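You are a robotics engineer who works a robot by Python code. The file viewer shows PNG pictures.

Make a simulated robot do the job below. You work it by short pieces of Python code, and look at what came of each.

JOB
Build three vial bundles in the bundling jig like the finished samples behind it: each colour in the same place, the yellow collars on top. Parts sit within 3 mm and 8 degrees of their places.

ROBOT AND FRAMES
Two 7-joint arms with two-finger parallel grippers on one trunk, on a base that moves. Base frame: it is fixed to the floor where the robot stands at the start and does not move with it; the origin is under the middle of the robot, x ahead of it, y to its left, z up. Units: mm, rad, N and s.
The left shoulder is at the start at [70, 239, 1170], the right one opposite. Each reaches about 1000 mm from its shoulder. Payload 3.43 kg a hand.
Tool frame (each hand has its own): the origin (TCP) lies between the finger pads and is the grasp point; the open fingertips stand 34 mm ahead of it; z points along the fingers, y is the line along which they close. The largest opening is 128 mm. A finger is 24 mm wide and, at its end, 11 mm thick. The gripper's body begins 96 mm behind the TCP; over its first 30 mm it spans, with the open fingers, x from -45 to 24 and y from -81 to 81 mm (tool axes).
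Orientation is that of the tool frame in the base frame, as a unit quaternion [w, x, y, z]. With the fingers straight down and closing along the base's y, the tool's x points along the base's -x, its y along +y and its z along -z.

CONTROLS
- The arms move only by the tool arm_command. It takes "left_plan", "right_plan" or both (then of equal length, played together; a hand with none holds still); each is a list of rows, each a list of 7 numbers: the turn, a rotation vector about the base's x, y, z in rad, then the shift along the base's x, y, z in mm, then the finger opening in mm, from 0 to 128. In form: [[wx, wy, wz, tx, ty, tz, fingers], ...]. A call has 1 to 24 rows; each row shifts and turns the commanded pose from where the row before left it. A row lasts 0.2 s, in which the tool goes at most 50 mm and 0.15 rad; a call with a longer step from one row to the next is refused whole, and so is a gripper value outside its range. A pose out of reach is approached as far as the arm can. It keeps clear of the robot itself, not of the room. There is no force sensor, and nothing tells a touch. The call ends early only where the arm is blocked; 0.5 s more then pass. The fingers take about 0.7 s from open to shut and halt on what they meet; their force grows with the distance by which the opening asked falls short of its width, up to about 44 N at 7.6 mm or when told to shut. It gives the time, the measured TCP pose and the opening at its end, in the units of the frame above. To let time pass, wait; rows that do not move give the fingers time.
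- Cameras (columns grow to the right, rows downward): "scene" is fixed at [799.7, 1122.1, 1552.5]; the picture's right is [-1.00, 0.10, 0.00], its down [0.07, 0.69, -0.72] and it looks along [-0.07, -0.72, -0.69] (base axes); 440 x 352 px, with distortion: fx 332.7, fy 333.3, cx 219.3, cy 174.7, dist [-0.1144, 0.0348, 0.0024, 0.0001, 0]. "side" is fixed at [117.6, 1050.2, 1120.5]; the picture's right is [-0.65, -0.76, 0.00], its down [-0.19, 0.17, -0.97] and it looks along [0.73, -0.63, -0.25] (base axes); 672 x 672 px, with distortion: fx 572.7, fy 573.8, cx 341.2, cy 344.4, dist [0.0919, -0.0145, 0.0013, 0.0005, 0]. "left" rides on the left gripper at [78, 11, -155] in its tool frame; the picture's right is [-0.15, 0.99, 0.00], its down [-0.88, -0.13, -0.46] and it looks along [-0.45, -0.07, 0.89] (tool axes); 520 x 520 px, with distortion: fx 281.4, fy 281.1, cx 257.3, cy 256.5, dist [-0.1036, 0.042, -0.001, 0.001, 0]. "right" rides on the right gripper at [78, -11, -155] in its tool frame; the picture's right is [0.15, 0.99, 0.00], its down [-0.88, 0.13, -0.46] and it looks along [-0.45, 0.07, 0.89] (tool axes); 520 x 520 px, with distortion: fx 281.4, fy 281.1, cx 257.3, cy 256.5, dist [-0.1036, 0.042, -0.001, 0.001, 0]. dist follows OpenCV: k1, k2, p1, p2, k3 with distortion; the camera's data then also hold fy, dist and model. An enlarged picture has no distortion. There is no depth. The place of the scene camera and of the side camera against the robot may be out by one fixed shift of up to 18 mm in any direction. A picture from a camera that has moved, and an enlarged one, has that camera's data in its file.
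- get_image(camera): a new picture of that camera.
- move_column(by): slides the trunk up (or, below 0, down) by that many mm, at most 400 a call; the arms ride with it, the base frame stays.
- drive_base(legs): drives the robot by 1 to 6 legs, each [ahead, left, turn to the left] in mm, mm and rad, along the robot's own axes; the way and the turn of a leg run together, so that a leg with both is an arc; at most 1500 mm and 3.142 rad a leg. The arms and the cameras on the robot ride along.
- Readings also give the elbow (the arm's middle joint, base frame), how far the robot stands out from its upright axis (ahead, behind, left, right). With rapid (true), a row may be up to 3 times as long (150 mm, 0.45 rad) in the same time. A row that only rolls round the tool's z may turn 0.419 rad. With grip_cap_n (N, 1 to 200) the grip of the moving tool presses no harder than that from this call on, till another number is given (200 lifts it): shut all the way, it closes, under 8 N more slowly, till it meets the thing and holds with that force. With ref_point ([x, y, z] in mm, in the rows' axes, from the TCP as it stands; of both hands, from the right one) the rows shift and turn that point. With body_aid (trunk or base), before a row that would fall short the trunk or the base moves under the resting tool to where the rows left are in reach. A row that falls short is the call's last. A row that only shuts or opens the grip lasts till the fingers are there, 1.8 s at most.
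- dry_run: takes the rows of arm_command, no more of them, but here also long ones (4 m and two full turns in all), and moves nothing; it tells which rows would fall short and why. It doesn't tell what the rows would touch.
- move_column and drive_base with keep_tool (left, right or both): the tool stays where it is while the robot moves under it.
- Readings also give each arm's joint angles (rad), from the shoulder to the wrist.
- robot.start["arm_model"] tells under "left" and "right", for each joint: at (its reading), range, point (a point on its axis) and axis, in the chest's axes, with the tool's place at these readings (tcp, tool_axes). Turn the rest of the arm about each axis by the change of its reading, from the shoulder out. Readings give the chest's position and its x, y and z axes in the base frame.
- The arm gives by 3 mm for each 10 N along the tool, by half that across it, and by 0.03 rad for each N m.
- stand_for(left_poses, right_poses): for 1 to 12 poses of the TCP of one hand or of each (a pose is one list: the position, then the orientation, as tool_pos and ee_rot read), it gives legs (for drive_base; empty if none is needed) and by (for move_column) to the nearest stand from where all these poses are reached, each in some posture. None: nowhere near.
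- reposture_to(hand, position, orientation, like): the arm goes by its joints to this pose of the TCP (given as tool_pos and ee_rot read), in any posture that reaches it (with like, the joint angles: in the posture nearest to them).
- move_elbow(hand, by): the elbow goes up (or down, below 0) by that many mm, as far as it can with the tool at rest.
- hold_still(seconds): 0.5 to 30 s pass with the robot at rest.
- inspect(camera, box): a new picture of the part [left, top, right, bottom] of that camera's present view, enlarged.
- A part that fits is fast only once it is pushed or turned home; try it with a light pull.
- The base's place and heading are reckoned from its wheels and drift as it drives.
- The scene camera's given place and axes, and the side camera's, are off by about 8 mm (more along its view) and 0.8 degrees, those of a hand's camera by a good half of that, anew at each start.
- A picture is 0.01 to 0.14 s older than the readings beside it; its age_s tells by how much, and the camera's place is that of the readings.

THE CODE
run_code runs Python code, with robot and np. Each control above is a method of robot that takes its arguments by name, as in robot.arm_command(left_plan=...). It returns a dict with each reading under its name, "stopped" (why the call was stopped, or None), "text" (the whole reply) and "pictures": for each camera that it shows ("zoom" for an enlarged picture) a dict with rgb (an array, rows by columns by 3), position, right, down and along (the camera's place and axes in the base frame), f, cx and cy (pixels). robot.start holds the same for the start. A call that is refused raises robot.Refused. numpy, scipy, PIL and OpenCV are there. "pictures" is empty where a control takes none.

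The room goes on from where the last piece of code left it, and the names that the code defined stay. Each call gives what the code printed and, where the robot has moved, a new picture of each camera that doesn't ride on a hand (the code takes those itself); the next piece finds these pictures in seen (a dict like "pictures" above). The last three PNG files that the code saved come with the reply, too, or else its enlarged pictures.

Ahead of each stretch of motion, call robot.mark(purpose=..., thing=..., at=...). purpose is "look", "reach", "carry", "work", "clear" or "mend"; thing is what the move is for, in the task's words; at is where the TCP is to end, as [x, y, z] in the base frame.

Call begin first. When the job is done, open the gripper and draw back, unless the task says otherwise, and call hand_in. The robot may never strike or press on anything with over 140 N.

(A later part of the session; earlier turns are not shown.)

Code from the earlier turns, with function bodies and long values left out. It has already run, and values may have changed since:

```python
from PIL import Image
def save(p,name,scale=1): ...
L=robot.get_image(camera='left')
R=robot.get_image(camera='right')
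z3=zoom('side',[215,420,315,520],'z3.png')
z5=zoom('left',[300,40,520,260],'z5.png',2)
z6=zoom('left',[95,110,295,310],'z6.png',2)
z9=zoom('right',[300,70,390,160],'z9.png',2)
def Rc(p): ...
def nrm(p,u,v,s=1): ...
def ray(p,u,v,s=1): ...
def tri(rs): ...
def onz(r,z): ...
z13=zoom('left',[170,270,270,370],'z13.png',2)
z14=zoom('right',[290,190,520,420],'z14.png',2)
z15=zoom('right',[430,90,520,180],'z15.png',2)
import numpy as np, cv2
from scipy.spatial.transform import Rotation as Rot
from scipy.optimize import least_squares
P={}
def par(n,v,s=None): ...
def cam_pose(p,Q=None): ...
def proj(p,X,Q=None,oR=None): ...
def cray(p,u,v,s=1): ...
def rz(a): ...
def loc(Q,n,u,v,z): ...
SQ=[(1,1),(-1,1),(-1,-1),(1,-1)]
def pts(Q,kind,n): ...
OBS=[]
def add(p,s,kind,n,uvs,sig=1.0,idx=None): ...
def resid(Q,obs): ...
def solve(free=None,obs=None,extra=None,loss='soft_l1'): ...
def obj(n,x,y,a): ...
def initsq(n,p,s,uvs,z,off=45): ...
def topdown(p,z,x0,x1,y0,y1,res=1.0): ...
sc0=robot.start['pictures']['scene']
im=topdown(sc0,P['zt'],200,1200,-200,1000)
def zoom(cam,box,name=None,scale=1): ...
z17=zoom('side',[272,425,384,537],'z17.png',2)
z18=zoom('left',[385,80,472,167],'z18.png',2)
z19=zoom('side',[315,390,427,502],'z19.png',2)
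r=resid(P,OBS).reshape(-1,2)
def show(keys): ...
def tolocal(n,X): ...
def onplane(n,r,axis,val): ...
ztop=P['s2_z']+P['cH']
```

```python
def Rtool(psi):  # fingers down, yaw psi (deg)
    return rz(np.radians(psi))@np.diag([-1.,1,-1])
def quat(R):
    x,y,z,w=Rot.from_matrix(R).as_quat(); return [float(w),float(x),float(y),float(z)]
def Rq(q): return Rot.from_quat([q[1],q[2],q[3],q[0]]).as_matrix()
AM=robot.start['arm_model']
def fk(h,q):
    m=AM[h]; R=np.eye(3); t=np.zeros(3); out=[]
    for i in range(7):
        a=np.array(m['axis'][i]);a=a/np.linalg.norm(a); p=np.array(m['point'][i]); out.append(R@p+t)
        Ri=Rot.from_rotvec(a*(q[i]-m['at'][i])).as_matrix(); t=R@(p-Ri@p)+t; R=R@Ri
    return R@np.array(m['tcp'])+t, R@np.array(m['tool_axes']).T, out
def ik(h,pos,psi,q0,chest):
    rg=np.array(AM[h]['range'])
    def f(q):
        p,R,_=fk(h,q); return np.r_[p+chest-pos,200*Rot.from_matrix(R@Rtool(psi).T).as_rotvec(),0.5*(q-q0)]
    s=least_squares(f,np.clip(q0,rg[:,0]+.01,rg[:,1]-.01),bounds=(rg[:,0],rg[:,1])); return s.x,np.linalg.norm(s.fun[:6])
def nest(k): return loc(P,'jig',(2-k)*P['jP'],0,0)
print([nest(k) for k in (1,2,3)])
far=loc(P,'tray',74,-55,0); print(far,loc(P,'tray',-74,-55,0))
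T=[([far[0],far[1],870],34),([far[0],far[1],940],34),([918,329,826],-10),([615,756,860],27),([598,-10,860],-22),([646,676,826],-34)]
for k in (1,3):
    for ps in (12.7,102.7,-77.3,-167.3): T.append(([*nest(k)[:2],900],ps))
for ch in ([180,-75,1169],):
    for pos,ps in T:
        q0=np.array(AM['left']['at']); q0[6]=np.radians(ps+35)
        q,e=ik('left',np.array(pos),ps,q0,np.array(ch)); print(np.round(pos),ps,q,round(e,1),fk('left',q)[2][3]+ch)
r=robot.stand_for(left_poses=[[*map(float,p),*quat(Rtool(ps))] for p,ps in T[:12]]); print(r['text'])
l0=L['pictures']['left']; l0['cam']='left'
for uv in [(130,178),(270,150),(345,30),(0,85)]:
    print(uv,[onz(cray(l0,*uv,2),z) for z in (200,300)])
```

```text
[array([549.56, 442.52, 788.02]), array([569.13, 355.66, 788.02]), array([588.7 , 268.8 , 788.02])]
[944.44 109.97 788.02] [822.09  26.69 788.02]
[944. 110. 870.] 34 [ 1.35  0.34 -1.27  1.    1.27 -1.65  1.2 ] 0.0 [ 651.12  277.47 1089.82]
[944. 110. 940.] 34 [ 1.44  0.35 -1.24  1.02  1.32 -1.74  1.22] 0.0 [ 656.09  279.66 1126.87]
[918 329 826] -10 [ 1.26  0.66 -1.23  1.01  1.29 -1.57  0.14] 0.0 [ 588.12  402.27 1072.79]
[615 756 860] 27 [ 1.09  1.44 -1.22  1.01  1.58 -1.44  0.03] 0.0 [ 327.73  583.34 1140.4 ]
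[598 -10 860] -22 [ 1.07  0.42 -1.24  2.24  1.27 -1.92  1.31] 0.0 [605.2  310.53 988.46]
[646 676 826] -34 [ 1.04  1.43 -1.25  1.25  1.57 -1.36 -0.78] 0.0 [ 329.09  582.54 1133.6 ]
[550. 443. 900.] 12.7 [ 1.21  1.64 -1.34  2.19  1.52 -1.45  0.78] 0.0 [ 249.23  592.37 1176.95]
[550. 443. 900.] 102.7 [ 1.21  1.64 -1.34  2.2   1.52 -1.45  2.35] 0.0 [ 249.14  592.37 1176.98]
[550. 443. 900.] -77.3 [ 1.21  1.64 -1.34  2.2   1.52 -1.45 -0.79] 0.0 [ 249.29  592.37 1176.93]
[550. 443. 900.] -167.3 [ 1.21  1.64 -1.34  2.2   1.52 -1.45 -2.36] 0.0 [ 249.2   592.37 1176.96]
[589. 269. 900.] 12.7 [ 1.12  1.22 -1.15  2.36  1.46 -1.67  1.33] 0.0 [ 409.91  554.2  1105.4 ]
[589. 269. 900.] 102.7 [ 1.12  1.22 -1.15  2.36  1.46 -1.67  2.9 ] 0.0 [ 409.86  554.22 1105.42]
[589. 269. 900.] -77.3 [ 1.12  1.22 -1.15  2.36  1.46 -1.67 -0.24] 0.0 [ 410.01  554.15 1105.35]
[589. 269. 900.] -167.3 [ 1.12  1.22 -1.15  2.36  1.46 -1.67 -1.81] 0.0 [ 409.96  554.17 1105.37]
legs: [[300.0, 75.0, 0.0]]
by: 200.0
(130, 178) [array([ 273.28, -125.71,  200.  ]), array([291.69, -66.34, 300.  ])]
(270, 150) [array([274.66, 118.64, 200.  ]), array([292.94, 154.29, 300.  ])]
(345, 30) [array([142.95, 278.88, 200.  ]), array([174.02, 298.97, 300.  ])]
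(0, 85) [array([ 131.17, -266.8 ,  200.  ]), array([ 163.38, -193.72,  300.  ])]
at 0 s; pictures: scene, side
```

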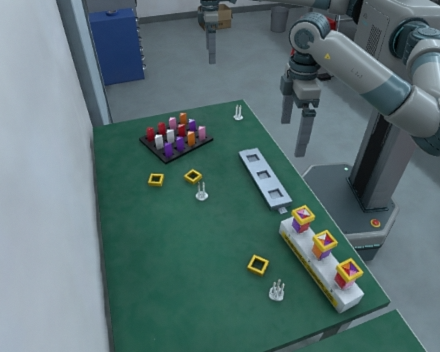

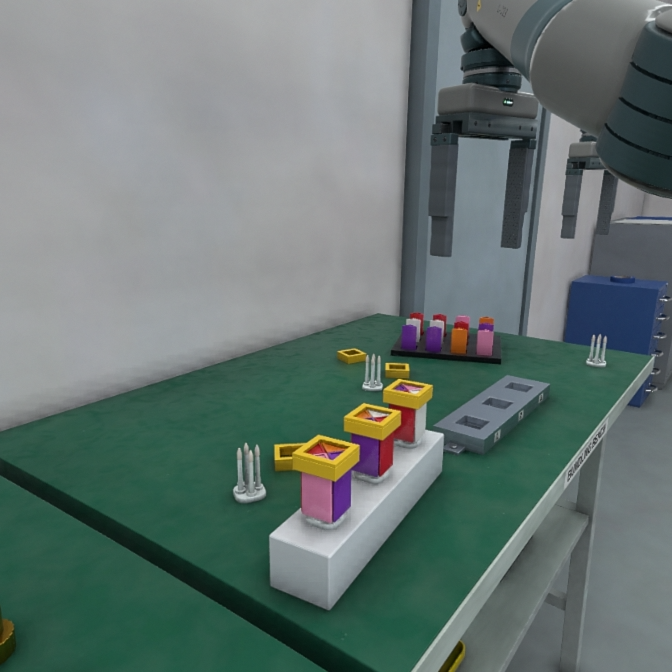

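```python
ST={k:v for k,v in robot.start.items()}
def tp(h,st=None):
    st=ST if st is None else st
    return np.array(st[h+'_tool_pos'],float),Rq(st[h+'_ee_rot'])
def draw(p,segs,name,scale=2,col=(0,255,255),ptsx=None,im=None):
    if im is None: im=np.array(Image.fromarray(np.asarray(p['rgb']).astype(np.uint8)).resize((int(p['rgb'].shape[1]*scale),int(p['rgb'].shape[0]*scale)),Image.LANCZOS))
    for a,b in segs:
        uv=(proj(p,np.linspace(a,b,8))+.5)*scale-.5
        if np.abs(uv).max()<1e5: cv2.polylines(im,[np.round(uv*16).astype(np.int32)],False,col,1,cv2.LINE_AA,4)
    if ptsx is not None:
        for uv in (proj(p,np.array(ptsx))+.5)*scale-.5:
            if np.abs(uv).max()<1e5: cv2.circle(im,tuple(int(a) for a in np.round(uv*16)),40,(255,0,255),1,cv2.LINE_AA,4)
    if name: Image.fromarray(im).save(name)
    return im
def fingersegs(h,st=None):
    st=ST if st is None else st
    p,R=tp(h,st); w=st[h+'_gripper_width']/2; S=[]
    for s in (1,-1):
        c=[p+R@np.array(v) for v in [(12,s*w,-20),(12,s*w,34),(-12,s*w,34),(-12,s*w,-20)]]
        d=[p+R@np.array(v) for v in [(12,s*(w+11),34),(-12,s*(w+11),34)]]
        S+=[(c[0],c[1]),(c[1],c[2]),(c[2],c[3]),(c[1],d[0]),(d[0],d[1]),(d[1],c[2])]
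    return S
f1=zoom('side',[420,150,540,270]); draw(f1,fingersegs('left'),'f1.png',1.5)
f2=zoom('left',[100,215,187,302]); draw(f2,fingersegs('left'),'f2.png',2)
f3=zoom('left',[325,190,412,277]); draw(f3,fingersegs('left'),'f3.png',2)
```

```text
at 0 s; pictures: f1.png, f2.png, f3.png
```

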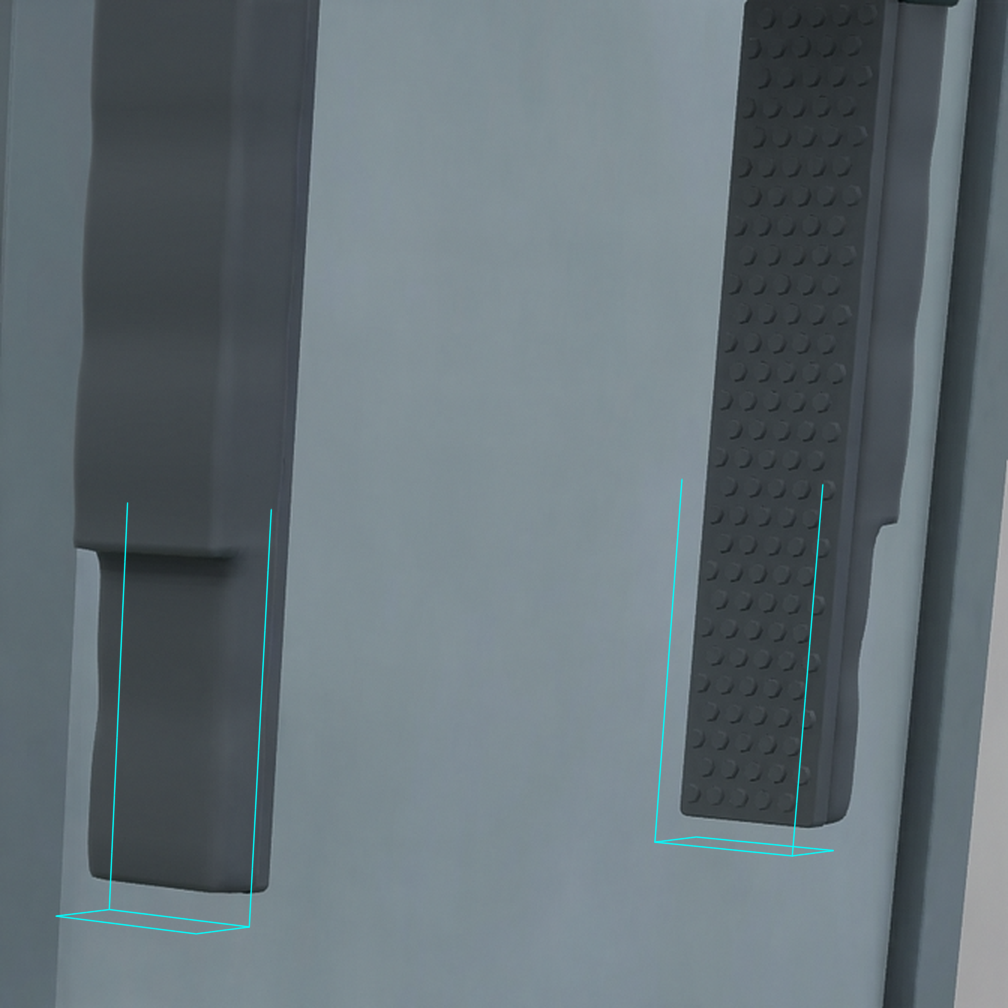

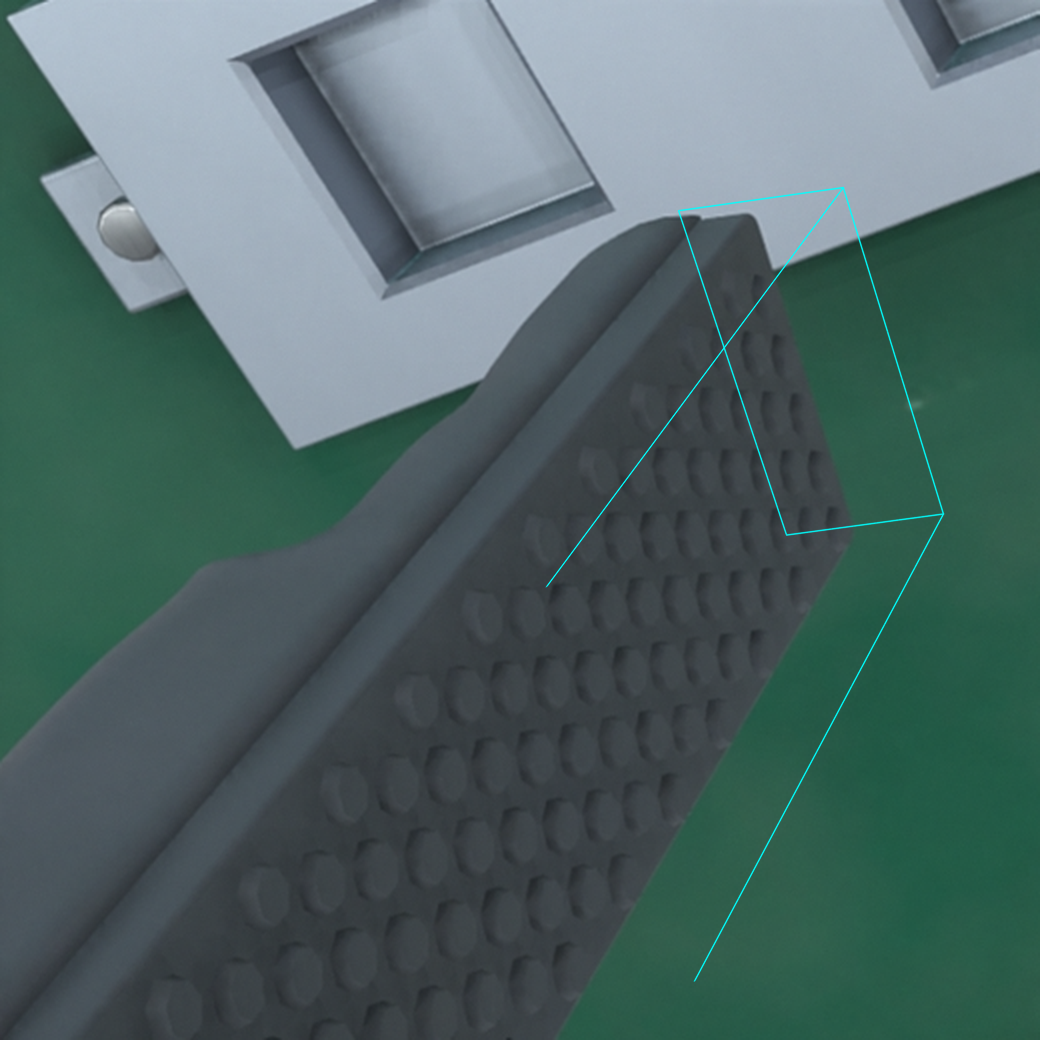

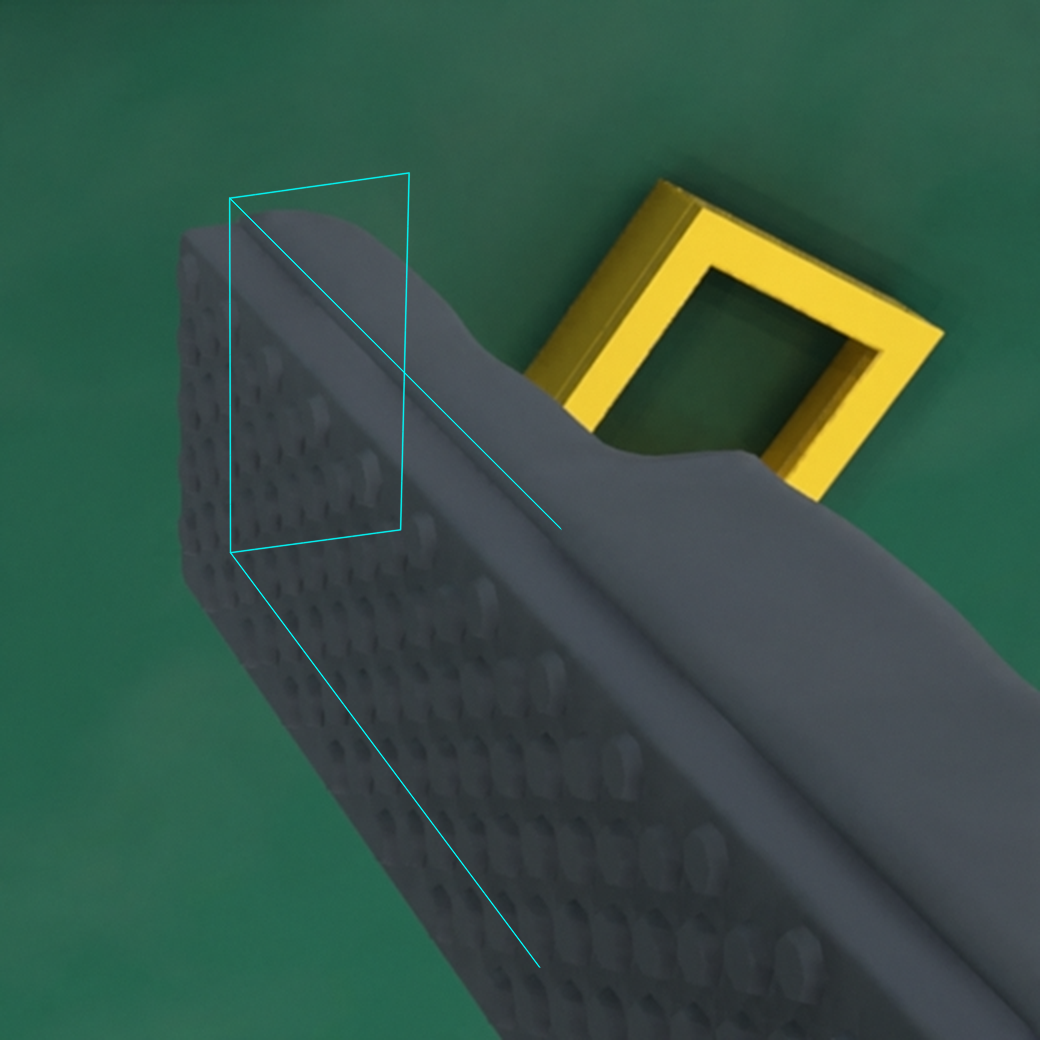

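```python
CH=np.array(ST['chest axes']).T
MT={}
r0=R['pictures']['right']; r0['cam']='right'
for h,p in (('left',l0),('right',r0)):
    Rt=CH@np.array(AM[h]['tool_axes']).T
    print(h,Rot.from_matrix(Rt@tp(h)[1].T).as_rotvec()*1000, CH@np.array(AM[h]['tcp'])+ST['chest position'])
    for Rr in (Rt,tp(h)[1]):
        with np.printoptions(precision=4): print(Rr.T@Rc(p),Rr.T@(p['position']-tp(h)[0]))
print(ST['left_ee_rot'],ST['left_tool_pos'])
f4=zoom('right',[100,185,187,272]); draw(f4,fingersegs('right'),'f4.png',2)
f5=zoom('right',[325,215,412,302]); draw(f5,fingersegs('right'),'f5.png',2)
f6=zoom('side',[535,150,647,262]); draw(f6,fingersegs('right'),'f6.png',1.5)
```

```text
left [ 4.5  -5.2   0.56] [ 534.    474.47 1073.26]
[[-0.1464 -0.8824 -0.4471]
 [ 0.9892 -0.13   -0.0674]
 [ 0.0014 -0.4522  0.8919]] [  76.9023   10.5236 -154.9479]
[[-0.1459 -0.8801 -0.4518]
 [ 0.9893 -0.1315 -0.0631]
 [-0.0038 -0.4561  0.8899]] [  77.7093    9.7814 -154.5853]
right [ 2.3 -5.2 -0.5] [ 696.79 -108.57 1048.38]
[[ 0.1457 -0.8829 -0.4465]
 [ 0.9893  0.1306  0.0647]
 [ 0.0012 -0.4511  0.8925]] [  75.0932  -11.0915 -157.6507]
[[ 0.1452 -0.8806 -0.4512]
 [ 0.9894  0.1291  0.0665]
 [-0.0003 -0.4559  0.89  ]] [  75.9146  -11.4146 -157.226 ]
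[-0.001, 0.0, 1.0, -0.002] [539.9, 476.0, 1071.1]
at 0 s; pictures: f4.png, f5.png, f6.png
```

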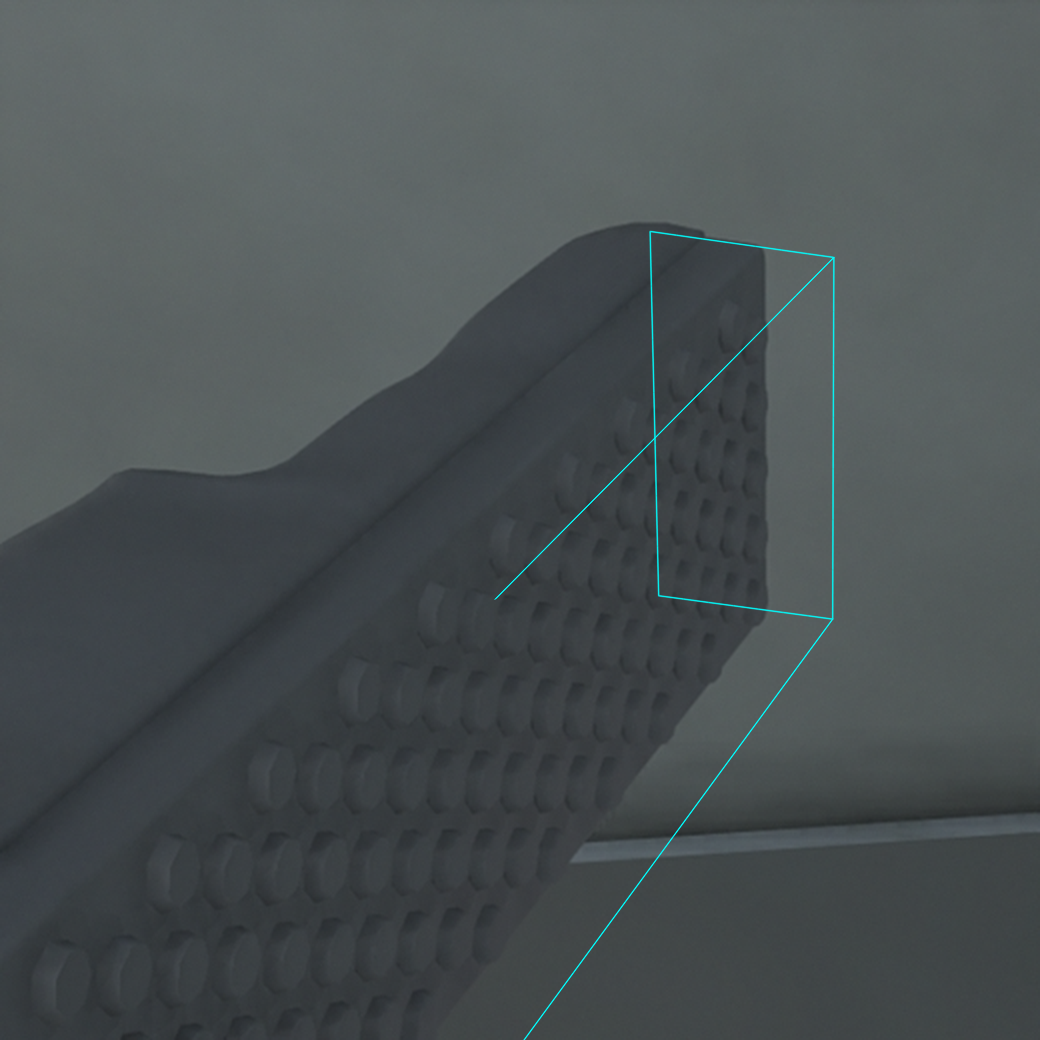

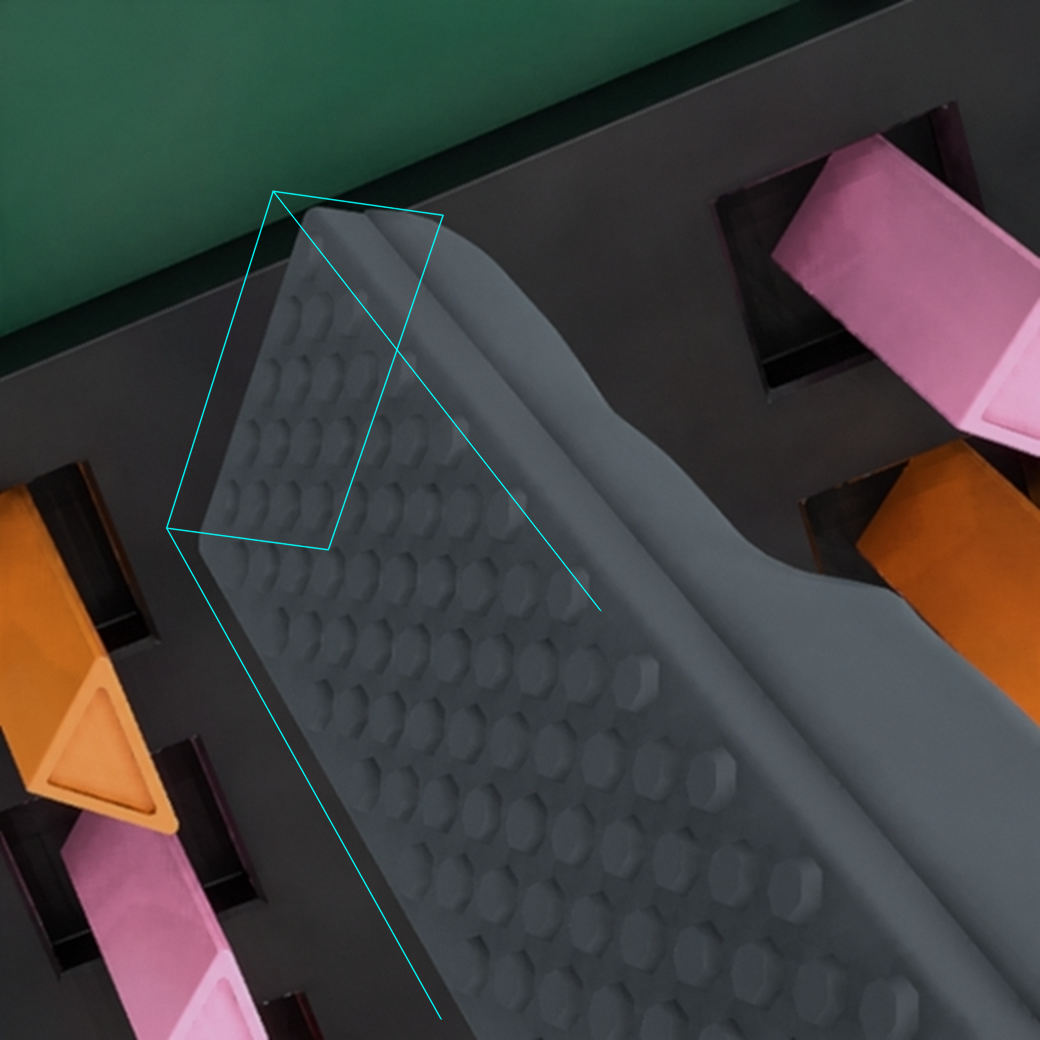

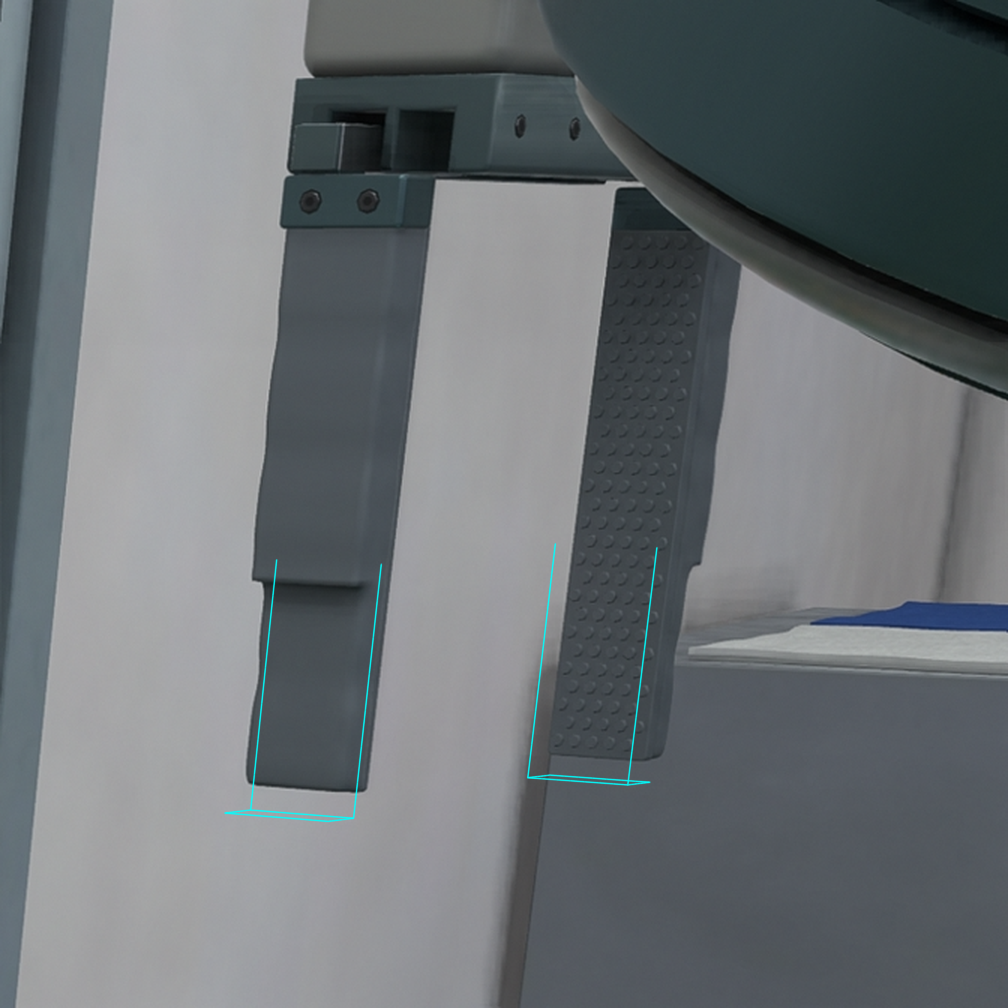

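```python
def orth(M):
    U,_,Vt=np.linalg.svd(M); return U@Vt
MT={'left':orth(np.array([[-0.1456,-0.8804,-0.4512],[0.9893,-0.1296,-0.0664],[0,-0.456,0.89]])),
    'right':orth(np.array([[0.1456,-0.8804,-0.4512],[0.9893,0.1296,0.0664],[0,-0.456,0.89]]))}
CT={'left':np.array([78,11,-155.]),'right':np.array([78,-11,-155.])}
HS={}   # hand states: key -> dict(hand,pic,w)
def handpose(Q,key):
    s=HS[key]; h=s['hand']; p=s['pic']
    R0=orth(Rc(p))@MT[h].T if 'R0' not in s else s['R0']; s['R0']=R0
    t=np.array(p['position'])-R0@CT[h]+R0@np.array([Q[h+'_T%d'%i] for i in range(3)])
    R=R0@Rot.from_rotvec([Q[h+'_W%d'%i] for i in range(3)]).as_matrix()
    if (key+'_t0') in Q:
        dR=Rot.from_rotvec([Q[key+'_r%d'%i] for i in range(3)]).as_matrix()
        t=s['tcp']+dR@(t-s['tcp'])+np.array([Q[key+'_t%d'%i] for i in range(3)]); R=dR@R
    e=s.get('epoch')
    if e is not None and (e+'_x') in Q:
        Rz=rz(Q[e+'_a']); c0=np.array([600,300,0.]); t=c0+Rz@(t-c0)+np.array([Q[e+'_x'],Q[e+'_y'],0]); R=Rz@R
    return t,R
_pts=pts
def pts(Q,kind,n):
    if kind=='fing':
        t,R=handpose(Q,n); w=HS[n]['w']/2+Q['fo']
        return [t+R@np.array([a*Q['fw']/2,b*w,34]) for a,b in SQ]
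    return _pts(Q,kind,n)
for h in ('left','right'):
    for i in range(3): par(h+'_T%d'%i,0,2); par(h+'_W%d'%i,0,0.002)
par('fo',0.3,1); par('fw',23.5,0.7)
HS['L0']=dict(hand='left',pic=l0,w=127.8,tcp=tp('left')[0],epoch='e0'); HS['R0']=dict(hand='right',pic=r0,w=127.7,tcp=tp('right')[0],epoch='e0')
add(f2,2,'fing','L0',[(751,211),(853,540)],2,idx=[3,2]); add(f3,2,'fing','L0',[(181,231),(182,580)],2,idx=[0,1])
add(f1,1.5,'fing','L0',[(680,815),(815,828),(268,892)],2,idx=[2,3,0])
add(f4,2,'fing','R0',[(765,246),(766,618)],2,idx=[3,2]); add(f5,2,'fing','R0',[(311,205),(197,549)],2,idx=[0,1])
add(f6,1.5,'fing','R0',[(547,754),(645,760),(367,793)],2,idx=[2,3,0])
for p in (z5,z6,z13,z18,z9,z14,z15,f2,f3,f4,f5,l0,r0): p['epoch']='e0'
s,sd=solve(); r=resid(P,OBS).reshape(-1,2); print(r.std(),[(OBS[i][0]['cam'],OBS[i][1:4],r[i]) for i in np.where(np.abs(r).max(1)>1.5)[0]])
show(P); print([P[h+'_W%d'%i] for h in ('left','right') for i in range(3)])
print({k:round(v,2) for k,v in sd.items() if k in('zt','jig_x','jig_y','jL','pH','bB_x','bB_y')})
print(handpose(P,'L0')[0],handpose(P,'R0')[0]); print(L.keys())
```

```text
0.6514468498414803 [('right', ('ctop', 'cA', 2), array([1.6 , 0.43])), ('scene', ('ctop', 'cC', 2), array([0.02, 1.55])), ('scene', ('ctop', 's1', 3), array([-0.52,  2.13])), ('scene', ('ctop', 's1', 2), array([ 0.06, -1.66])), ('scene', ('ctop', 's1', 1), array([ 0.8 , -2.97])), ('scene', ('ctop', 's2', 1), array([ 1.24, -1.65])), ('scene', ('ctop', 's3', 1), array([ 1.36, -1.57])), ('side', ('ctop', 's3', 2), array([0.06, 3.99])), ('side', ('ctop', 's3', 3), array([1.87, 0.38])), ('side', ('ctop', 's1', 1), array([-1.53, -1.23])), ('side', ('cin', 's3', 2), array([-2.16, -1.29])), ('side', ('cin', 's2', 2), array([-2.73,  0.04])), ('left', ('cin', 's2', 3), array([-2.05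,  1.9 ])), ('left', ('cbot', 's2', 3), array([ 2.1, -1.3]))]
{'scene_r0': 0.19, 'scene_t0': 12.64, 'scene_r1': -0.07, 'scene_t1': 4.77, 'scene_r2': 0.27, 'scene_t2': -2.19, 'scene_f': 0.0004, 'side_r0': -0.77, 'side_t0': -8.03, 'side_r1': 0.49, 'side_t1': 6.59, 'side_r2': -0.29, 'side_t2': -5.49, 'side_f': 0.0002, 'left_r0': 0.27, 'left_t0': 1.83, 'left_r1': 0.38, 'left_t1': 1.54, 'left_r2': -0.25, 'left_t2': -1.61, 'left_f': 0.0002, 'right_r0': 0.05, 'right_t0': -0.09, 'right_r1': 0.07, 'right_t1': -0.84, 'right_r2': -0.23, 'right_t2': 8.99, 'right_f': 0.0009, 'zt': 783.81, 'jL': 267.94, 'jW': 70.93, 'jH': 21.15, 'jP': 89.43, 'jS': 38.29, 'jS2': 33.0, 'jF': 6.0, 'tL': 214.49, 'tW': 182.75, 'tH': 10.8, 'cW': 41.75, 'cH': 14.79, 'cI': 29.78, 'pR': 9.76, 'pH': 57.5, 'vL': 28.0, 'vD': 14.0, 'vT': 62.0, 'jig_x': 570.58, 'jig_y': 357.81, 'jig_a': 102.93, 'tray_x': 855.63, 'tray_y': 116.28, 'tray_a': 34.45, 'cA_x': 799.89, 'cA_y': 330.64, 'cA_a': 44.41, 'cB_x': 921.21, 'cB_y': 332.75, 'cB_a': -100.24, 'cC_x': 646.49, 'cC_y': 679.54, 'cC_a': -123.44, 'bA_x': 776.22, 'bA_y': 415.08, 'bA_a': -138.45, 'bB_x': 601.25, 'bB_y': -9.61, 'bB_a': -157.33, 'bC_x': 614.76, 'bC_y': 760.25, 'bC_a': 162.12, 's1_x': 523.68, 's1_y': 606.78, 's1_a': -161.31, 's1_z': 100.68, 's2_x': 493.49, 's2_y': 691.1, 's2_a': -160.31, 's2_z': 100.28, 's3_x': 463.3, 's3_y': 775.17, 's3_a': -160.39, 's3_z': 100.15, 'left_T0': -0.26, 'left_W0': 0.0, 'left_T1': -1.43, 'left_W1': 0.0, 'left_T2': -1.14, 'left_W2': 0.0, 'right_T0': 1.06, 'right_W0': -0.0, 'right_T1': 0.11, 'right_W1': 0.0, 'right_T2': -0.33, 'right_W2': 0.0, 'fo': 0.82, 'fw': 23.72}
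[0.00023507045623323848, 5.263930291494652e-08, 5.4646667356673725e-05, -0.000237427658070242, 1.4974298247132531e-05, 0.0007343600549155221]
{'zt': np.float64(1.72), 'jL': np.float64(1.09), 'pH': np.float64(0.29), 'jig_x': np.float64(1.31), 'jig_y': np.float64(1.45), 'bB_x': np.float64(1.34), 'bB_y': np.float64(1.42)}
[ 540.55  473.91 1071.84] [ 702.02 -106.69 1047.45]
dict_keys(['stopped', 'text', 'taken', 'pictures'])
at 0 s; pictures: none, as the robot has not moved
```

```python
def upd(r):
    for k,v in r.items():
        if k not in('pictures','text'): ST[k]=v
    if r.get('stopped'): print('STOPPED',r['stopped'])
    return r
robot.mark(purpose='reach',thing='pin base of a vial bundle',at=[710,401,1071])
r=upd(robot.drive_base(legs=[[170,-75,0]])); print(r['text'])
def hpic(h):
    p=robot.get_image(camera=h)['pictures'][h]; p['cam']=h; return p
l1=hpic('left'); r1=hpic('right')
for h,p in (('left',l1),('right',r1)):
    Rr=tp(h)[1]
    with np.printoptions(precision=4): print(Rot.from_matrix(Rr.T@Rc(p)@MT[h].T).as_rotvec(),Rr.T@(p['position']-tp(h)[0]))
save(l1,'l1.png',2); save(r1,'r1.png',2)
```

```text
time: 2.4
left_tool_pos: [705.7, 400.8, 1069.7]
left_ee_rot: [-0.001, -0.002, 1.0, -0.001]
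left_gripper_width: 127.8
left_joint angles: [1.452, 1.162, -1.021, 1.775, 1.614, -2.011, 0.609]
left_elbow: [430.5, 548.0, 1165.7]
right_tool_pos: [869.9, -181.3, 1046.5]
right_ee_rot: [-0.001, -0.001, 1.0, -0.001]
right_gripper_width: 127.7
right_joint angles: [1.63, 0.349, -1.346, 1.302, -1.585, 1.82, -2.185]
right_elbow: [649.0, -431.0, 1203.2]
trunk travel left (down, up): [-650.0, 290.0]
robot x, y, heading: [169.4, -75.3, 0.007]
stands out: [756.0, 299.0, 704.0, 436.0]
chest position: [173.2, -74.4, 1169.4]
chest axes: [[1.0, 0.0018, -0.0039], [-0.0018, 1.0, -0.0016], [0.0039, 0.0016, 1.0]]
[0.0005 0.0015 0.0033] [  78.4657   11.5017 -155.7663]
[ 0.0012 -0.0005 -0.0001] [  77.5308  -10.4553 -154.9245]
at 2 s; pictures: scene, side, l1.png, r1.png
```

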